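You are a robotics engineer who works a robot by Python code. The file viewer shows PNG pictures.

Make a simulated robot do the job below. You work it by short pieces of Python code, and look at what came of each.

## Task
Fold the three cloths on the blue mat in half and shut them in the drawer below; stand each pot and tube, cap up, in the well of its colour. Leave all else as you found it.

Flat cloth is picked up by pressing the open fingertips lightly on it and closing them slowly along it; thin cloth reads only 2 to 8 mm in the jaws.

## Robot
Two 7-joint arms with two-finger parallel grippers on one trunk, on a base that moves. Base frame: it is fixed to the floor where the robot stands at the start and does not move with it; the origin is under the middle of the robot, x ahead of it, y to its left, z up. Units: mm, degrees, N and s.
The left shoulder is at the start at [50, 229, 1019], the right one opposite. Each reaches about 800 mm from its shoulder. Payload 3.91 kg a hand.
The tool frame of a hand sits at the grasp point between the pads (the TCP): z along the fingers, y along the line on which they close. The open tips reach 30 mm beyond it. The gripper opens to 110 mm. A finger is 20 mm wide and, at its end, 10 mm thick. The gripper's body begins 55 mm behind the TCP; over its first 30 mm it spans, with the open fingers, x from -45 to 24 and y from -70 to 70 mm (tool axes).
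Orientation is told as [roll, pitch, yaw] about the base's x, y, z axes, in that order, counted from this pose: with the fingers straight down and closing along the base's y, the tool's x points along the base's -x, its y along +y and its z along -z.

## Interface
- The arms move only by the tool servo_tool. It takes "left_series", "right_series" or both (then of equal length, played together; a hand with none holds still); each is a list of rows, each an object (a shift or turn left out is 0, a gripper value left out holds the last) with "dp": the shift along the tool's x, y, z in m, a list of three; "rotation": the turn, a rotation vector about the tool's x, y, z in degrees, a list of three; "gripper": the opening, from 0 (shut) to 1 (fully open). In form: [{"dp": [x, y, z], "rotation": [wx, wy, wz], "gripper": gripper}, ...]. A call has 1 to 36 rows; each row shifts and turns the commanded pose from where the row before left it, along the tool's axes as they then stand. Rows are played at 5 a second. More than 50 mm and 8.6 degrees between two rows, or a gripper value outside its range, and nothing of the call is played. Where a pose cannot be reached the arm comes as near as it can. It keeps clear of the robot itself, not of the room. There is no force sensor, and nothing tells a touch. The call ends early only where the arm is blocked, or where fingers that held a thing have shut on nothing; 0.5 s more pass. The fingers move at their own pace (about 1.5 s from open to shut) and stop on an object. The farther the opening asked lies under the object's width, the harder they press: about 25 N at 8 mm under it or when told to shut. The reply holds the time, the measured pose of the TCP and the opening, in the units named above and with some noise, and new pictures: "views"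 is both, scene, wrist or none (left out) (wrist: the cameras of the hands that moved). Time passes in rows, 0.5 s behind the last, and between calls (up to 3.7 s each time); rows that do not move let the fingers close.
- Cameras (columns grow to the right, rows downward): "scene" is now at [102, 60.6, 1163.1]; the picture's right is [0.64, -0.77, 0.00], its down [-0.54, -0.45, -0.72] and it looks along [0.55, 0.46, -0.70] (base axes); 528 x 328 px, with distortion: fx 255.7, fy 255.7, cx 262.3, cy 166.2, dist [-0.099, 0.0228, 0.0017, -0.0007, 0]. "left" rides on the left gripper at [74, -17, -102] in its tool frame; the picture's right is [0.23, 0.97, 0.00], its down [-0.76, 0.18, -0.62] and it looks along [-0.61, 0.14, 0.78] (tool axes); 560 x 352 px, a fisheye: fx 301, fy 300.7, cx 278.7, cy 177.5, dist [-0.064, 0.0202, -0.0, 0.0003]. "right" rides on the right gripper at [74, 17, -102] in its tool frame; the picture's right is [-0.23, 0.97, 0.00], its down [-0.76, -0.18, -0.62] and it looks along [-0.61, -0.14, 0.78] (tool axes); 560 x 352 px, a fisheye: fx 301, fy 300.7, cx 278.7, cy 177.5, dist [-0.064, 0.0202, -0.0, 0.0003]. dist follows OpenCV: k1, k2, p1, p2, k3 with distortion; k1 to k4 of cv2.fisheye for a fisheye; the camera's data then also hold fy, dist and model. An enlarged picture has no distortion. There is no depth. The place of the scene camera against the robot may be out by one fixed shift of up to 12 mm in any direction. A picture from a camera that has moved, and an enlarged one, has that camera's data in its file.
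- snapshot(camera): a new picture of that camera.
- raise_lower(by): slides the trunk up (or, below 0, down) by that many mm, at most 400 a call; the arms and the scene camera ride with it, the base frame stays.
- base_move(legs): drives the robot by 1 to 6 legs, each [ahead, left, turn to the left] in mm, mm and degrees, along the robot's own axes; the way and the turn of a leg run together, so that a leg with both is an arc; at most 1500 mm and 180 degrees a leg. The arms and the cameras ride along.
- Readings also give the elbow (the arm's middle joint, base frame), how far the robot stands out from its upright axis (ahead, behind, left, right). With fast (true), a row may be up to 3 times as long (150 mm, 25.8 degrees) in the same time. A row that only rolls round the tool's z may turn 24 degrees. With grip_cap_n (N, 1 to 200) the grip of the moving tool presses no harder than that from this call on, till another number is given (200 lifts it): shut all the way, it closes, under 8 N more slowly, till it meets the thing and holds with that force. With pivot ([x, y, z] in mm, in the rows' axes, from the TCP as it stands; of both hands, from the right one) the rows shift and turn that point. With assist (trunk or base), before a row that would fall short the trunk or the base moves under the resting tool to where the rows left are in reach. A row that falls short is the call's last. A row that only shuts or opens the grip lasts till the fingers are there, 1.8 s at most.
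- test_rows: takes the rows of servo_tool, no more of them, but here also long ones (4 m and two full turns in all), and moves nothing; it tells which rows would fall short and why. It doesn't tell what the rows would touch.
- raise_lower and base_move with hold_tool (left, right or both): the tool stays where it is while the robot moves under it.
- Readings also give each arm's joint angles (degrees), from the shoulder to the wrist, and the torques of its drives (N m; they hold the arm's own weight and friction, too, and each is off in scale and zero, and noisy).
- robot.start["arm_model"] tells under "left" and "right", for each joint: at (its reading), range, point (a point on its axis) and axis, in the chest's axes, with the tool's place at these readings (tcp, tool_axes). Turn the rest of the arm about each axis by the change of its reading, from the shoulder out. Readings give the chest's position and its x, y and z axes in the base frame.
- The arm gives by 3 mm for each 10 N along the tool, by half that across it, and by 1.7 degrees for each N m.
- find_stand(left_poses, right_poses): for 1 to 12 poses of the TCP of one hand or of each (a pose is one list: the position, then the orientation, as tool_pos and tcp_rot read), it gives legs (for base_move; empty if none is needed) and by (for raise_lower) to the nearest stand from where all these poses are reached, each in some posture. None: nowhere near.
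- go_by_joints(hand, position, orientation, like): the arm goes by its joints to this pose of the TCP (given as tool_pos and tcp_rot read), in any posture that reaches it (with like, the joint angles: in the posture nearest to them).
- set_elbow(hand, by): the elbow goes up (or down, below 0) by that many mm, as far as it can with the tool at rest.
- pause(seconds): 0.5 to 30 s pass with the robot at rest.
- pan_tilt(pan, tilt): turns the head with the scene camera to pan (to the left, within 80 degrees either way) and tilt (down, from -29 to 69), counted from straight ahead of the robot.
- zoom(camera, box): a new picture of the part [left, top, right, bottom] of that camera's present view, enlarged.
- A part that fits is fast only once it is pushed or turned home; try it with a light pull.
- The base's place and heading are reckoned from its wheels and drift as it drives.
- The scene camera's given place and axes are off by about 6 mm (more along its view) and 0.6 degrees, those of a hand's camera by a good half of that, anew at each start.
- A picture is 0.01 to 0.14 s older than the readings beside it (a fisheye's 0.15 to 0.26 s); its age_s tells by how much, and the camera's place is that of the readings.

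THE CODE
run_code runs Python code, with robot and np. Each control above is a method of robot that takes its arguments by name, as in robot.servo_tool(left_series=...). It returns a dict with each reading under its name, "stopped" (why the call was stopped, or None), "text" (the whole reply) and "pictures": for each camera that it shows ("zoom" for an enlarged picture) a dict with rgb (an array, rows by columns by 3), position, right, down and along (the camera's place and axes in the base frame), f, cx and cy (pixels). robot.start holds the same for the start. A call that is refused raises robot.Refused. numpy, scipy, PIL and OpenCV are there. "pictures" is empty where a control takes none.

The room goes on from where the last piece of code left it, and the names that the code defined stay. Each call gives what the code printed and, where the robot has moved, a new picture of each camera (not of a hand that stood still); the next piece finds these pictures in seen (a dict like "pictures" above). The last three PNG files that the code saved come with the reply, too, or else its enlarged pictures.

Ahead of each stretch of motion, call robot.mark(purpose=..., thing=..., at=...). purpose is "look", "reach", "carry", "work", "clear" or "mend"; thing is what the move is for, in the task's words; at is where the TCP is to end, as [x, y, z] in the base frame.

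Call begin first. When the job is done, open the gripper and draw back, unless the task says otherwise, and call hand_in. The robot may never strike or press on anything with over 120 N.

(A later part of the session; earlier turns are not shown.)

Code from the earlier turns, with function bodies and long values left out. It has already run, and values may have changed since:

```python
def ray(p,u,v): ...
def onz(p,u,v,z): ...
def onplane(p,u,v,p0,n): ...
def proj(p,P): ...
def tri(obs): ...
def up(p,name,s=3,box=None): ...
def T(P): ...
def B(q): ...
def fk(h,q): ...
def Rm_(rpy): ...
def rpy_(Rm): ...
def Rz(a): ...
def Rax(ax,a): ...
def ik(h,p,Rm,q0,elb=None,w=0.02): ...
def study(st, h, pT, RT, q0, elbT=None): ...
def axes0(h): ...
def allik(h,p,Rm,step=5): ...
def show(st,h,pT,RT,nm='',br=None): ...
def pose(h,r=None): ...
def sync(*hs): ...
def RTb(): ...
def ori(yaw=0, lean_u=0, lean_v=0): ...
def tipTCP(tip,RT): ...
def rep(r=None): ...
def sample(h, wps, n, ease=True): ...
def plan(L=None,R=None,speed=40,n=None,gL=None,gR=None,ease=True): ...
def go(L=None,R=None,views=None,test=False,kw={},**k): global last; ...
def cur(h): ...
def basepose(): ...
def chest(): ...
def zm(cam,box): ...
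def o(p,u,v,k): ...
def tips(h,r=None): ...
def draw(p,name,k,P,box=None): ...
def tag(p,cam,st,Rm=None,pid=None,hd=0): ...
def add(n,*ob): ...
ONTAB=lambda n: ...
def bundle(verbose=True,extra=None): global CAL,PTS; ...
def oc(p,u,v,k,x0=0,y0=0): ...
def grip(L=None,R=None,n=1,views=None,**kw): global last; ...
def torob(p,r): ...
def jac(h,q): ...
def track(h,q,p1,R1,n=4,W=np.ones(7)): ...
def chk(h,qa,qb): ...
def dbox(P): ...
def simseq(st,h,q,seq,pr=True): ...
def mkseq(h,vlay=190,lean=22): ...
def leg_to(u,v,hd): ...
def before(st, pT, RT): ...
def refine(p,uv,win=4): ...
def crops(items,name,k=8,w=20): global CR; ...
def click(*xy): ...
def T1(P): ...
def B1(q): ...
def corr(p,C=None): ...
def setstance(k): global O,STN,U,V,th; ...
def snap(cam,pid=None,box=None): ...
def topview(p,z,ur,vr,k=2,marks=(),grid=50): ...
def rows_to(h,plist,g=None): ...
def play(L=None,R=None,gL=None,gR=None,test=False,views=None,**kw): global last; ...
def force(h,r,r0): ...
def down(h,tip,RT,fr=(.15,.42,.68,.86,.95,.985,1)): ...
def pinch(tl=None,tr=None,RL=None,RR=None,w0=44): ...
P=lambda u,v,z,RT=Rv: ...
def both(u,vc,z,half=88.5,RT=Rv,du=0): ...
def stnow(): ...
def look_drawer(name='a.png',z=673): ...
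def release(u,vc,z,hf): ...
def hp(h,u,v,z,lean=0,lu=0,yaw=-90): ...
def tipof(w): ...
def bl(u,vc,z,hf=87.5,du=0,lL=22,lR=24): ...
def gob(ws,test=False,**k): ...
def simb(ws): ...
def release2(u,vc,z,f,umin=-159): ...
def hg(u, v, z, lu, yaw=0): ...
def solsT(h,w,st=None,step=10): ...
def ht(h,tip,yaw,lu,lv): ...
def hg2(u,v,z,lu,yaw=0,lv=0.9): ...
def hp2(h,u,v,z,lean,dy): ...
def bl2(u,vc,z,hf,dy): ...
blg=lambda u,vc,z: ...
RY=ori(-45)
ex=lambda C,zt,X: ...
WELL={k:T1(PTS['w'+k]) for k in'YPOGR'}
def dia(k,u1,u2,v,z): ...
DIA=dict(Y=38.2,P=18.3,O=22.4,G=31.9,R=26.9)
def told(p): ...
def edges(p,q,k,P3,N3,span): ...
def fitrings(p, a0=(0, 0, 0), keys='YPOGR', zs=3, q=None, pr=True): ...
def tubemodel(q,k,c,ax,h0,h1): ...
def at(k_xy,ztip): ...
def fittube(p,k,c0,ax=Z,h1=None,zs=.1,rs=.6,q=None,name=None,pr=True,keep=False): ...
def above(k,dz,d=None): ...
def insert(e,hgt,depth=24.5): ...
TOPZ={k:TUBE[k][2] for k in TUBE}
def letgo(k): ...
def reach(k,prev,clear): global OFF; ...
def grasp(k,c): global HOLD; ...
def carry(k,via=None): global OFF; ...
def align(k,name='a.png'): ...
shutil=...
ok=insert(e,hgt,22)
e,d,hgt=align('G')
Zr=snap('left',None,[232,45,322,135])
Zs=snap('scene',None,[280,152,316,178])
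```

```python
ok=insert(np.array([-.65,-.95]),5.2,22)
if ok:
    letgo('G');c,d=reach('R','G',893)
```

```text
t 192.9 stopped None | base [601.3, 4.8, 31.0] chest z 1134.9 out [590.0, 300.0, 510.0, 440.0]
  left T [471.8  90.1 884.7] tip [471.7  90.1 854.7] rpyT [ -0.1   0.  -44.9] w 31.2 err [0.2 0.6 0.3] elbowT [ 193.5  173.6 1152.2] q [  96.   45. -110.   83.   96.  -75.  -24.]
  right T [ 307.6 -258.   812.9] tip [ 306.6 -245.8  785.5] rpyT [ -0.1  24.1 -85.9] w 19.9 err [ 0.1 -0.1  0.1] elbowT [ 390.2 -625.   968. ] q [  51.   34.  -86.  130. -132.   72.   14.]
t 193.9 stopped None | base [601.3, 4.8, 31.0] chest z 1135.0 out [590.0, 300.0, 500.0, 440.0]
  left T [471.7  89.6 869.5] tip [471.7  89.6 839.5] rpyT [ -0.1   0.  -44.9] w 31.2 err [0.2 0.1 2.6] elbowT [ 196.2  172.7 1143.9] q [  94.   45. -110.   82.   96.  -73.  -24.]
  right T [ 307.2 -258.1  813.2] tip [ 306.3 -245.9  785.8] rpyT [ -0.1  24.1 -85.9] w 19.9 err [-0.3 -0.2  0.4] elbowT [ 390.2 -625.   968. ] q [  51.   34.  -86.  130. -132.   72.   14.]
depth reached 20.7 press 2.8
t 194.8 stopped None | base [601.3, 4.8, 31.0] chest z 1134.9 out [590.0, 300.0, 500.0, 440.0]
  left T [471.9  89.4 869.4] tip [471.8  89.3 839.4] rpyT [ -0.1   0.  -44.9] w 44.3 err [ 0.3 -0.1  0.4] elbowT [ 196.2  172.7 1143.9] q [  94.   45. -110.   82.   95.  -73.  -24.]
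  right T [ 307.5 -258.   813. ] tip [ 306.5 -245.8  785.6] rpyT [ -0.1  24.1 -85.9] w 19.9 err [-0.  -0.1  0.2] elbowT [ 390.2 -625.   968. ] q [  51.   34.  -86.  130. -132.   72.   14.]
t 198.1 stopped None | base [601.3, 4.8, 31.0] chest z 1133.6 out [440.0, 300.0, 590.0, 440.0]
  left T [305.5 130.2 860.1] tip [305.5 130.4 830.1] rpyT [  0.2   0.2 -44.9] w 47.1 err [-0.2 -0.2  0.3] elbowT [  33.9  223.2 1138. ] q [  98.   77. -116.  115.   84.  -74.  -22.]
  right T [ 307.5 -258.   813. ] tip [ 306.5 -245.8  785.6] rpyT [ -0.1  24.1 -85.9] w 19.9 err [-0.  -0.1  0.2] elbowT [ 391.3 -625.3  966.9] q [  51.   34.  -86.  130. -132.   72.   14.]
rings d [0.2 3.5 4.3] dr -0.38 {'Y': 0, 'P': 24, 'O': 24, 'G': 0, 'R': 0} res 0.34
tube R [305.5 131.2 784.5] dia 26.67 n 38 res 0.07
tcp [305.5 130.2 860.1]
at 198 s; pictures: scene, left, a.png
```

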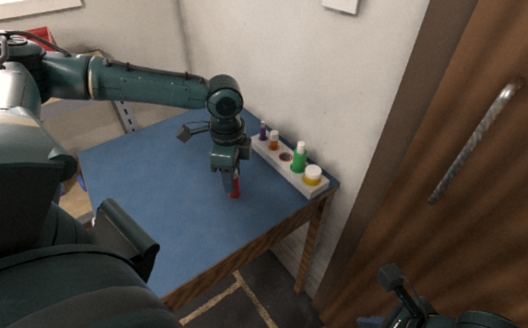

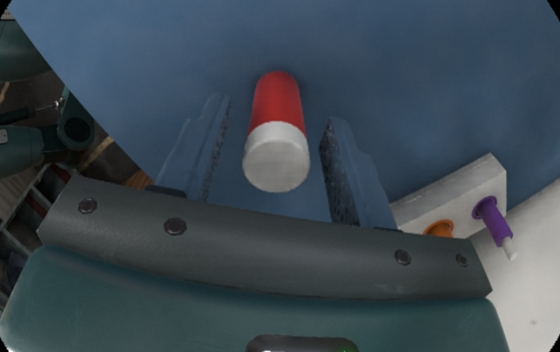

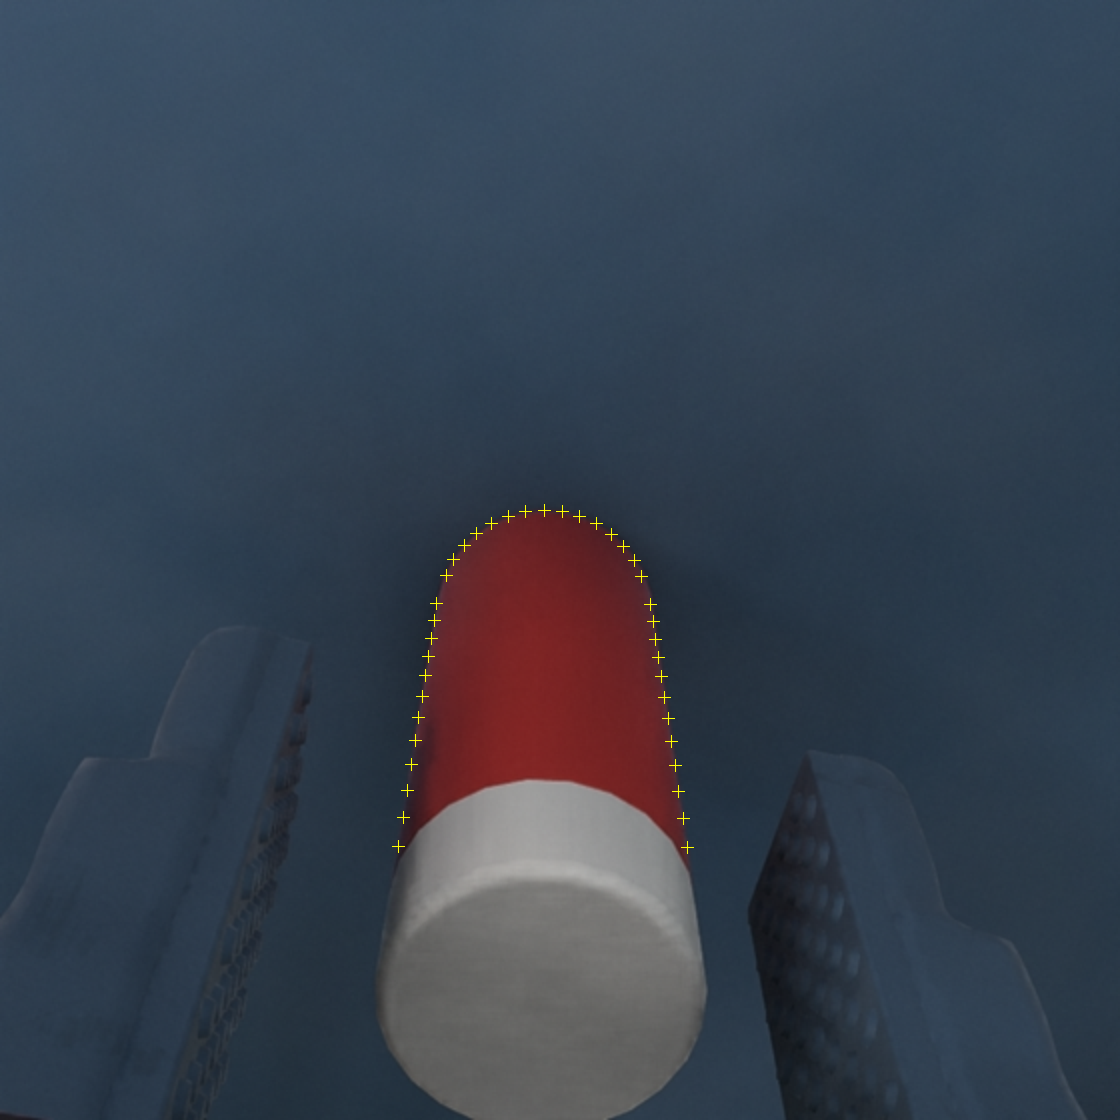

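```python
if grasp('R',c):
    carry('R');e,d,hgt=align('R')
    up(snap('left',None,[232,45,322,135]),'b.png',1);up(snap('scene',None,[267,142,303,168]),'c.png',2)
```

```text
t 199.7 stopped None | base [601.3, 4.8, 31.0] chest z 1133.6 out [440.0, 300.0, 590.0, 440.0]
  left T [305.4 130.  859.9] tip [305.4 130.2 829.9] rpyT [  0.2   0.2 -44.9] w 26.4 err [-0.2 -0.4  0.1] elbowT [  33.9  223.2 1138. ] q [  98.   77. -116.  115.   84.  -73.  -22.]
  right T [ 307.6 -258.   812.9] tip [ 306.6 -245.8  785.5] rpyT [ -0.1  24.1 -85.9] w 19.9 err [ 0.1 -0.1  0.1] elbowT [ 391.3 -625.3  966.9] q [  51.   34.  -86.  130. -132.   72.   14.]
tube R [305.3 131.1 784.5] dia 26.69 n 35 res 0.07
in hand [ 0.6  0.4 75.4] width 26.4
t 202.6 stopped None | base [601.3, 4.8, 31.0] chest z 1135.1 out [600.0, 300.0, 510.0, 440.0]
  left T [473.2 139.5 893.7] tip [473.2 139.5 863.7] rpyT [  0.   -0.1 -45. ] w 26.4 err [-0.6  0.8  0. ] elbowT [ 183.8  179.4 1152.8] q [  96.   48. -110.   76.   98.  -76.  -33.]
  right T [ 307.4 -257.9  813. ] tip [ 306.4 -245.7  785.6] rpyT [ -0.1  24.1 -85.9] w 19.9 err [-0.1 -0.1  0.2] elbowT [ 390.3 -625.   968.1] q [  51.   34.  -86.  130. -132.   72.   14.]
hold [-0.7 -0.8] hand cam [-0.2 -0.6] head cam [-0.6 -0.6] -> shift [-0.47, -0.54] height 4.6 d [1.2 1.8 4.8]
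at 203 s; pictures: scene, left, a.png, b.png, c.png
```

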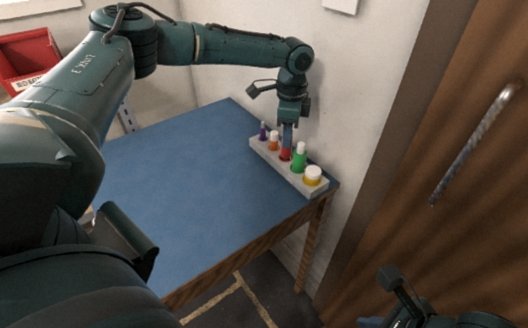

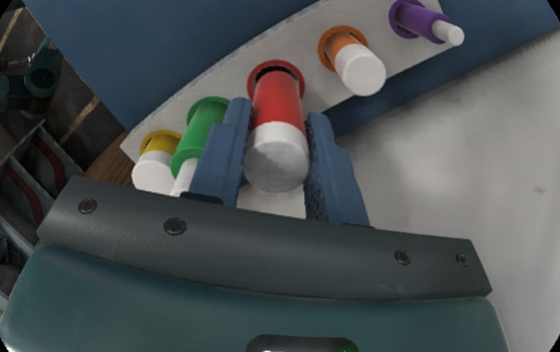

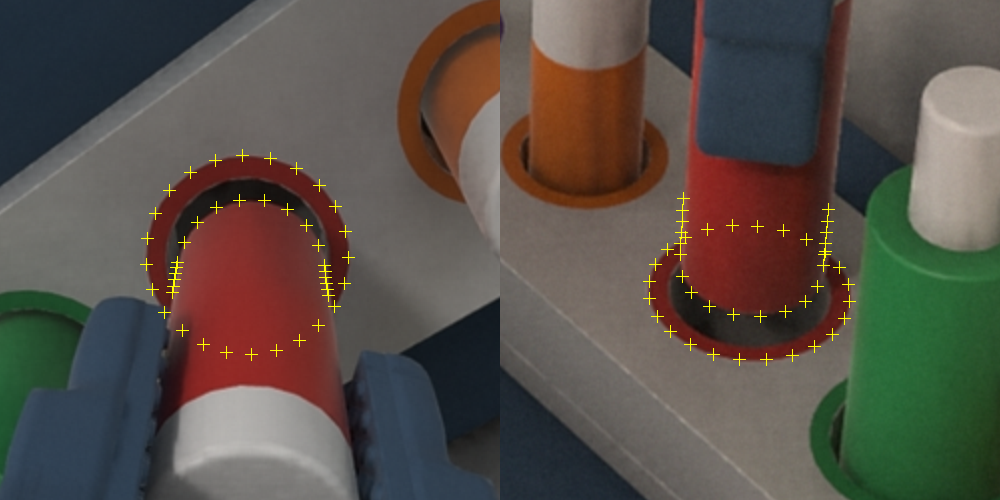

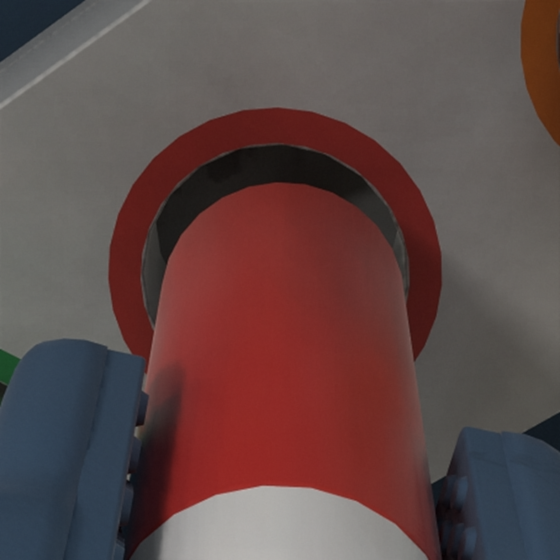

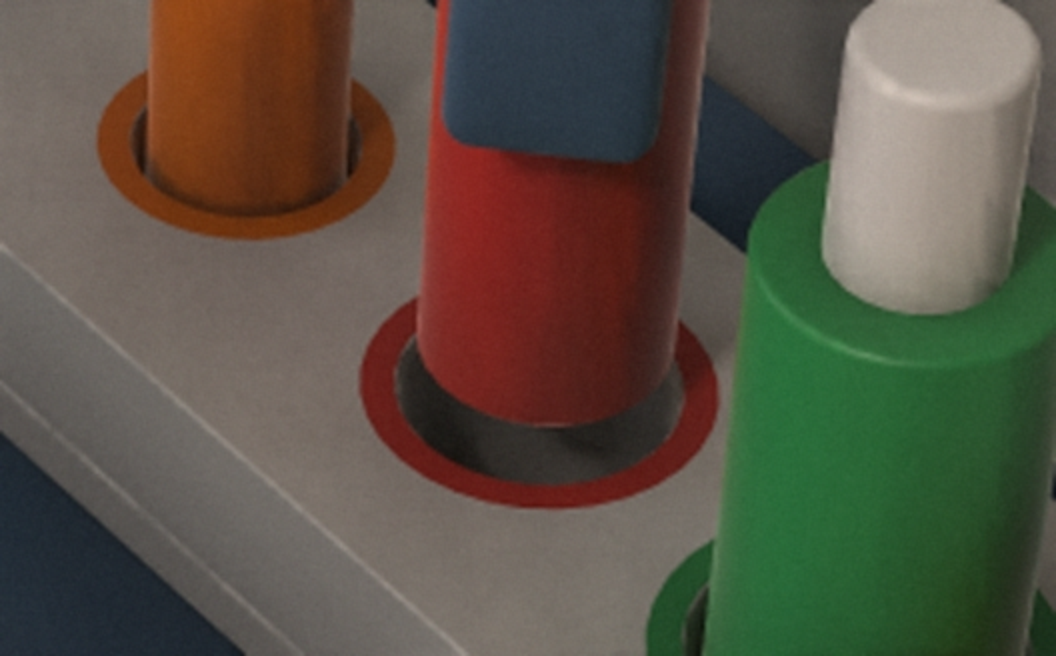

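```python
ok=insert(np.array([-.7,-.35]),hgt,22)
if ok:
    letgo('R');p=cur('left')[0]
    end=np.array([330,60,1000.])
    robot.mark(purpose='clear',thing='red tube',at=B(end).tolist())
    r=go(L=[(np.r_[p[:2],935],RY),(np.array([440,122,975.]),RY),(end,RY)],speed=28,gL=[None]*6+[110],gR=None)
    up(snap('scene',None,[225,105,350,210]),'a.png',3)
```

```text
t 203.7 stopped None | base [601.3, 4.8, 31.0] chest z 1135.1 out [600.0, 300.0, 510.0, 440.0]
  left T [473.  139.5 883. ] tip [473.  139.5 853. ] rpyT [  0.    0.  -44.9] w 26.4 err [-0.   1.  -0.1] elbowT [ 184.6  179.3 1147.9] q [  95.   48. -110.   76.   98.  -75.  -33.]
  right T [ 307.6 -258.   812.9] tip [ 306.6 -245.8  785.5] rpyT [ -0.1  24.1 -85.9] w 19.9 err [ 0.1 -0.1  0.1] elbowT [ 390.3 -625.   968.1] q [  51.   34.  -86.  130. -132.   72.   14.]
t 204.7 stopped None | base [601.3, 4.8, 31.0] chest z 1135.3 out [600.0, 300.0, 510.0, 440.0]
  left T [473.  139.2 868.8] tip [473.  139.2 838.8] rpyT [  0.    0.  -44.9] w 26.4 err [-0.1  0.8  3.2] elbowT [ 186.4  178.6 1142.1] q [  93.   47. -110.   75.   97.  -73.  -33.]
  right T [ 307.2 -258.1  813.2] tip [ 306.3 -245.9  785.8] rpyT [ -0.1  24.1 -85.9] w 19.9 err [-0.3 -0.2  0.4] elbowT [ 390.3 -625.   968.1] q [  51.   34.  -86.  130. -132.   72.   14.]
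depth reached 20.3 press 3.2
t 205.5 stopped None | base [601.3, 4.8, 31.0] chest z 1136.0 out [600.0, 300.0, 510.0, 440.0]
  left T [473.3 139.1 868.7] tip [473.3 139.1 838.7] rpyT [  0.    0.  -44.9] w 38.4 err [0.2 0.7 0.4] elbowT [ 187.4  178.3 1144.8] q [  94.   47. -112.   76.   98.  -73.  -33.]
  right T [ 307.5 -258.   812.8] tip [ 306.5 -245.8  785.4] rpyT [ -0.1  24.1 -85.9] w 19.9 err [-0.  -0.1  0. ] elbowT [ 390.1 -626.   969. ] q [  51.   34.  -86.  130. -132.   72.   14.]
t 208.1 stopped None | base [601.3, 4.8, 31.0] chest z 1128.7 out [450.0, 300.0, 580.0, 440.0]
  left T [ 329.5   59.9 1000.3] tip [329.6  60.  970.3] rpyT [  0.4  -0.1 -45. ] w 110.0 err [-0.5 -0.1  0.3] elbowT [  72.3  215.5 1180.8] q [ 115.   68. -107.  120.  101.  -91.  -10.]
  right T [ 307.6 -258.   813.1] tip [ 306.6 -245.8  785.7] rpyT [ -0.1  24.1 -85.9] w 19.9 err [ 0.1 -0.1  0.3] elbowT [ 392.6 -624.5  964. ] q [  52.   34.  -86.  130. -131.   73.   15.]
at 208 s; pictures: scene, left, a.png
```

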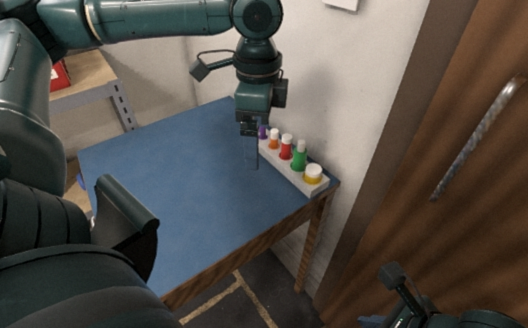

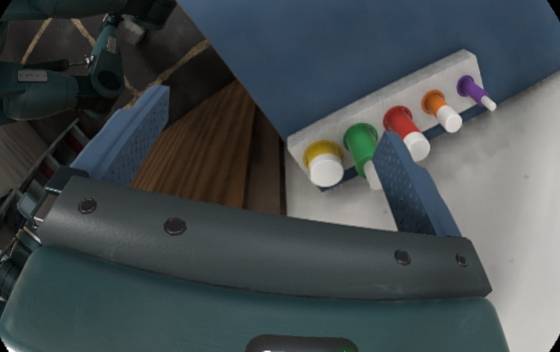

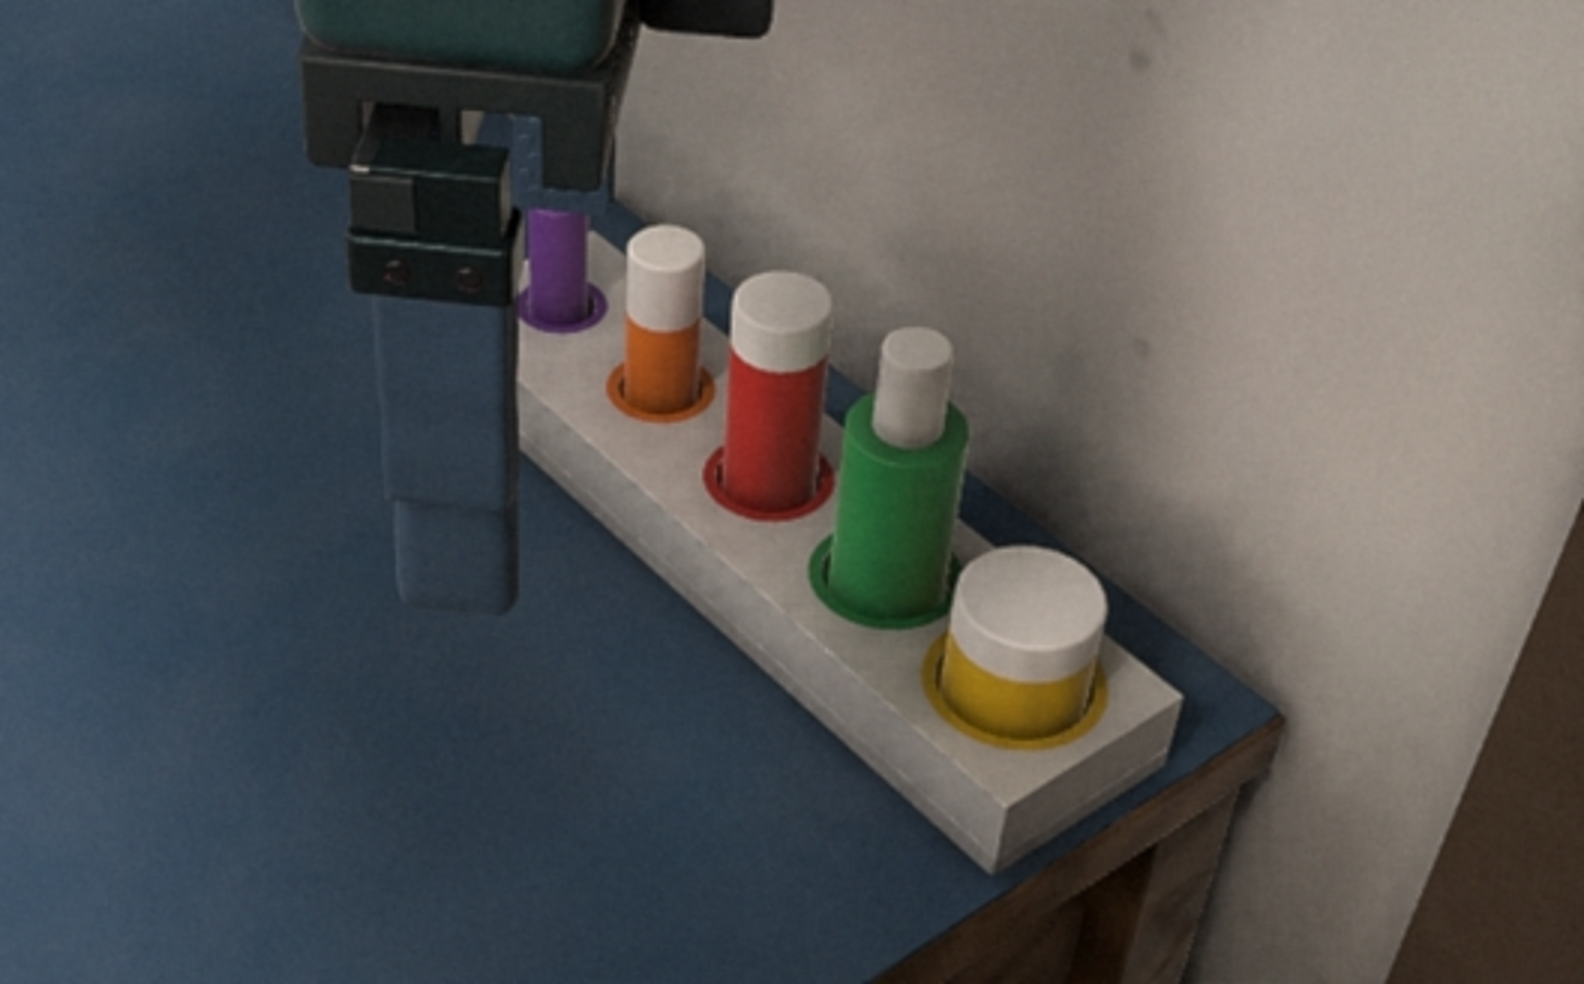

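```python
robot.mark(purpose='clear',thing='right hand, empty',at=pose('right')[0].tolist())
grip(R=110)
Zf=snap('scene',None,[225,105,350,210]);q=corr(Zf)
for k,uv in dict(O=(666,246),R=(781,301),G=(917,347),Y=(1030,597)).items():
    oo,dd=ray(*o(q,*uv,3));W=B1([*WELL[k][:2],0]);t=(W-oo)[:2]@dd[:2]/(dd[:2]@dd[:2]);X=T1(oo+t*dd)
    print(k,'cap z',round(X[2],1),'rise over standing on the mat',round(X[2]-TOPZ[k],1),'side offset',np.round(X[:2]-WELL[k][:2],1))
up(snap('left',None,[280,30,520,210]),'a.png',2)
```

```text
t 209.7 stopped None | base [601.3, 4.8, 31.0] chest z 1128.7 out [450.0, 300.0, 580.0, 440.0]
  left T [ 329.9   60.  1000.3] tip [330.1  60.1 970.3] rpyT [  0.3  -0.1 -45. ] w 110.0 err [-0.1  0.   0.3] elbowT [  72.3  215.5 1180.8] q [ 115.   68. -107.  119.  101.  -91.  -10.]
  right T [ 307.6 -257.9  813. ] tip [ 306.7 -245.7  785.6] rpyT [ -0.1  24.1 -85.9] w 110.0 err [ 0.1 -0.   0.2] elbowT [ 392.6 -624.5  964. ] q [  52.   34.  -86.  130. -131.   73.   15.]
O cap z 861.2 rise over standing on the mat 9.6 side offset [-0.1  0.1]
R cap z 872.4 rise over standing on the mat 8.7 side offset [-0.5  0.5]
G cap z 888.9 rise over standing on the mat 8.8 side offset [ 0. -0.]
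Y cap z 840.6 rise over standing on the mat 7.9 side offset [-0.1  0.2]
at 210 s; pictures: scene, right, a.png
```

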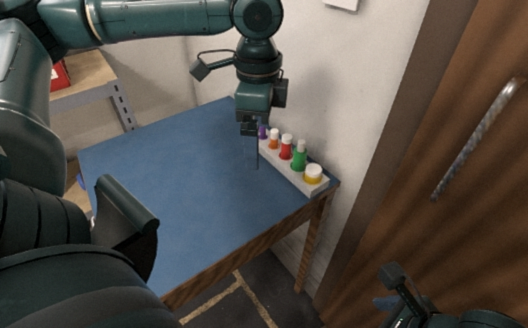

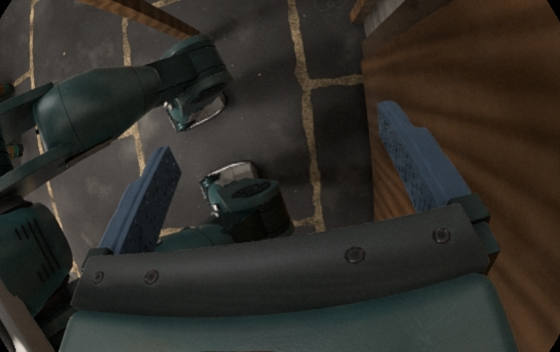

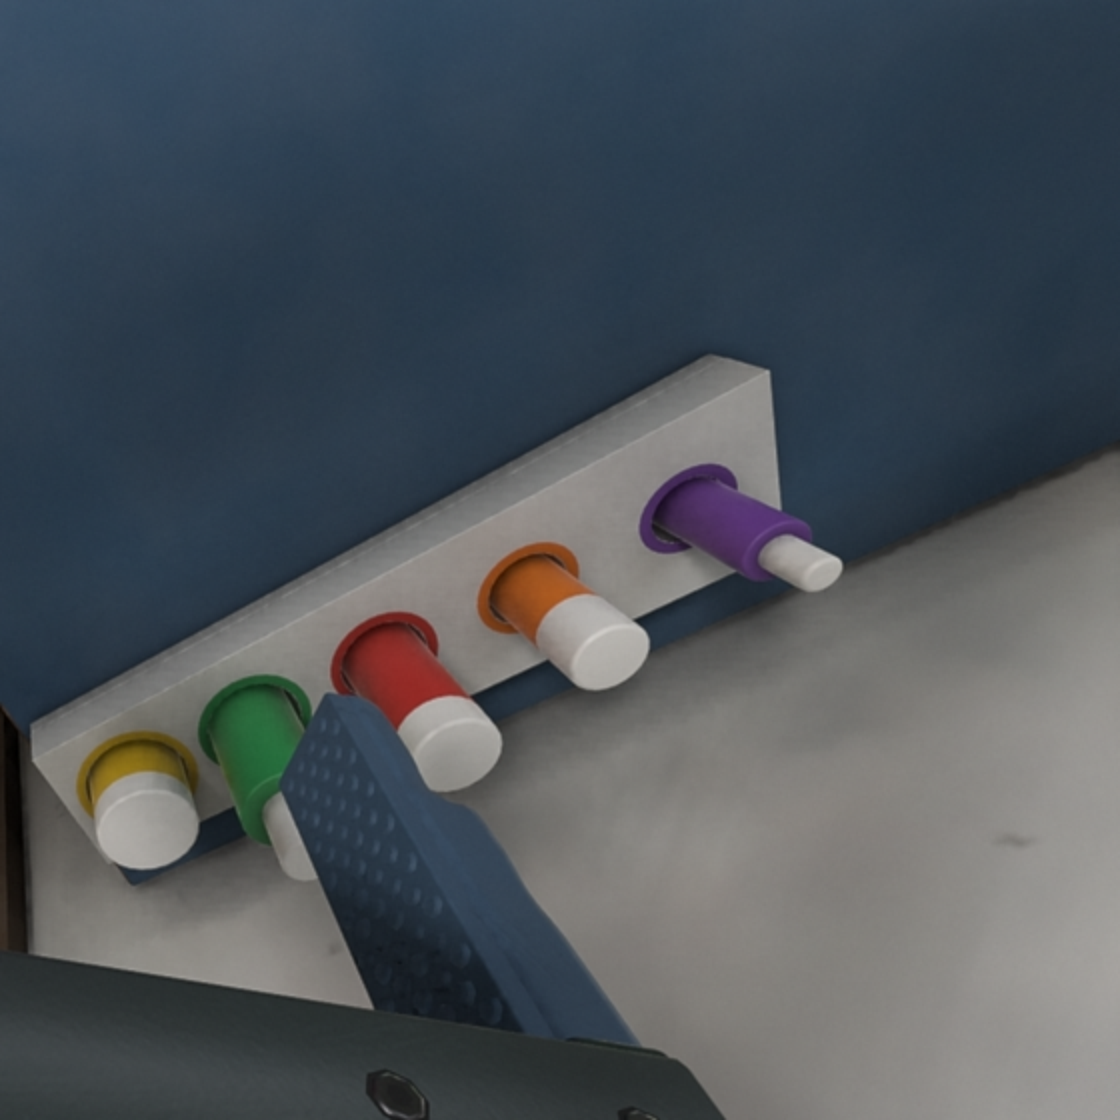

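Request:
hand_in()

```text
Handed in.
```

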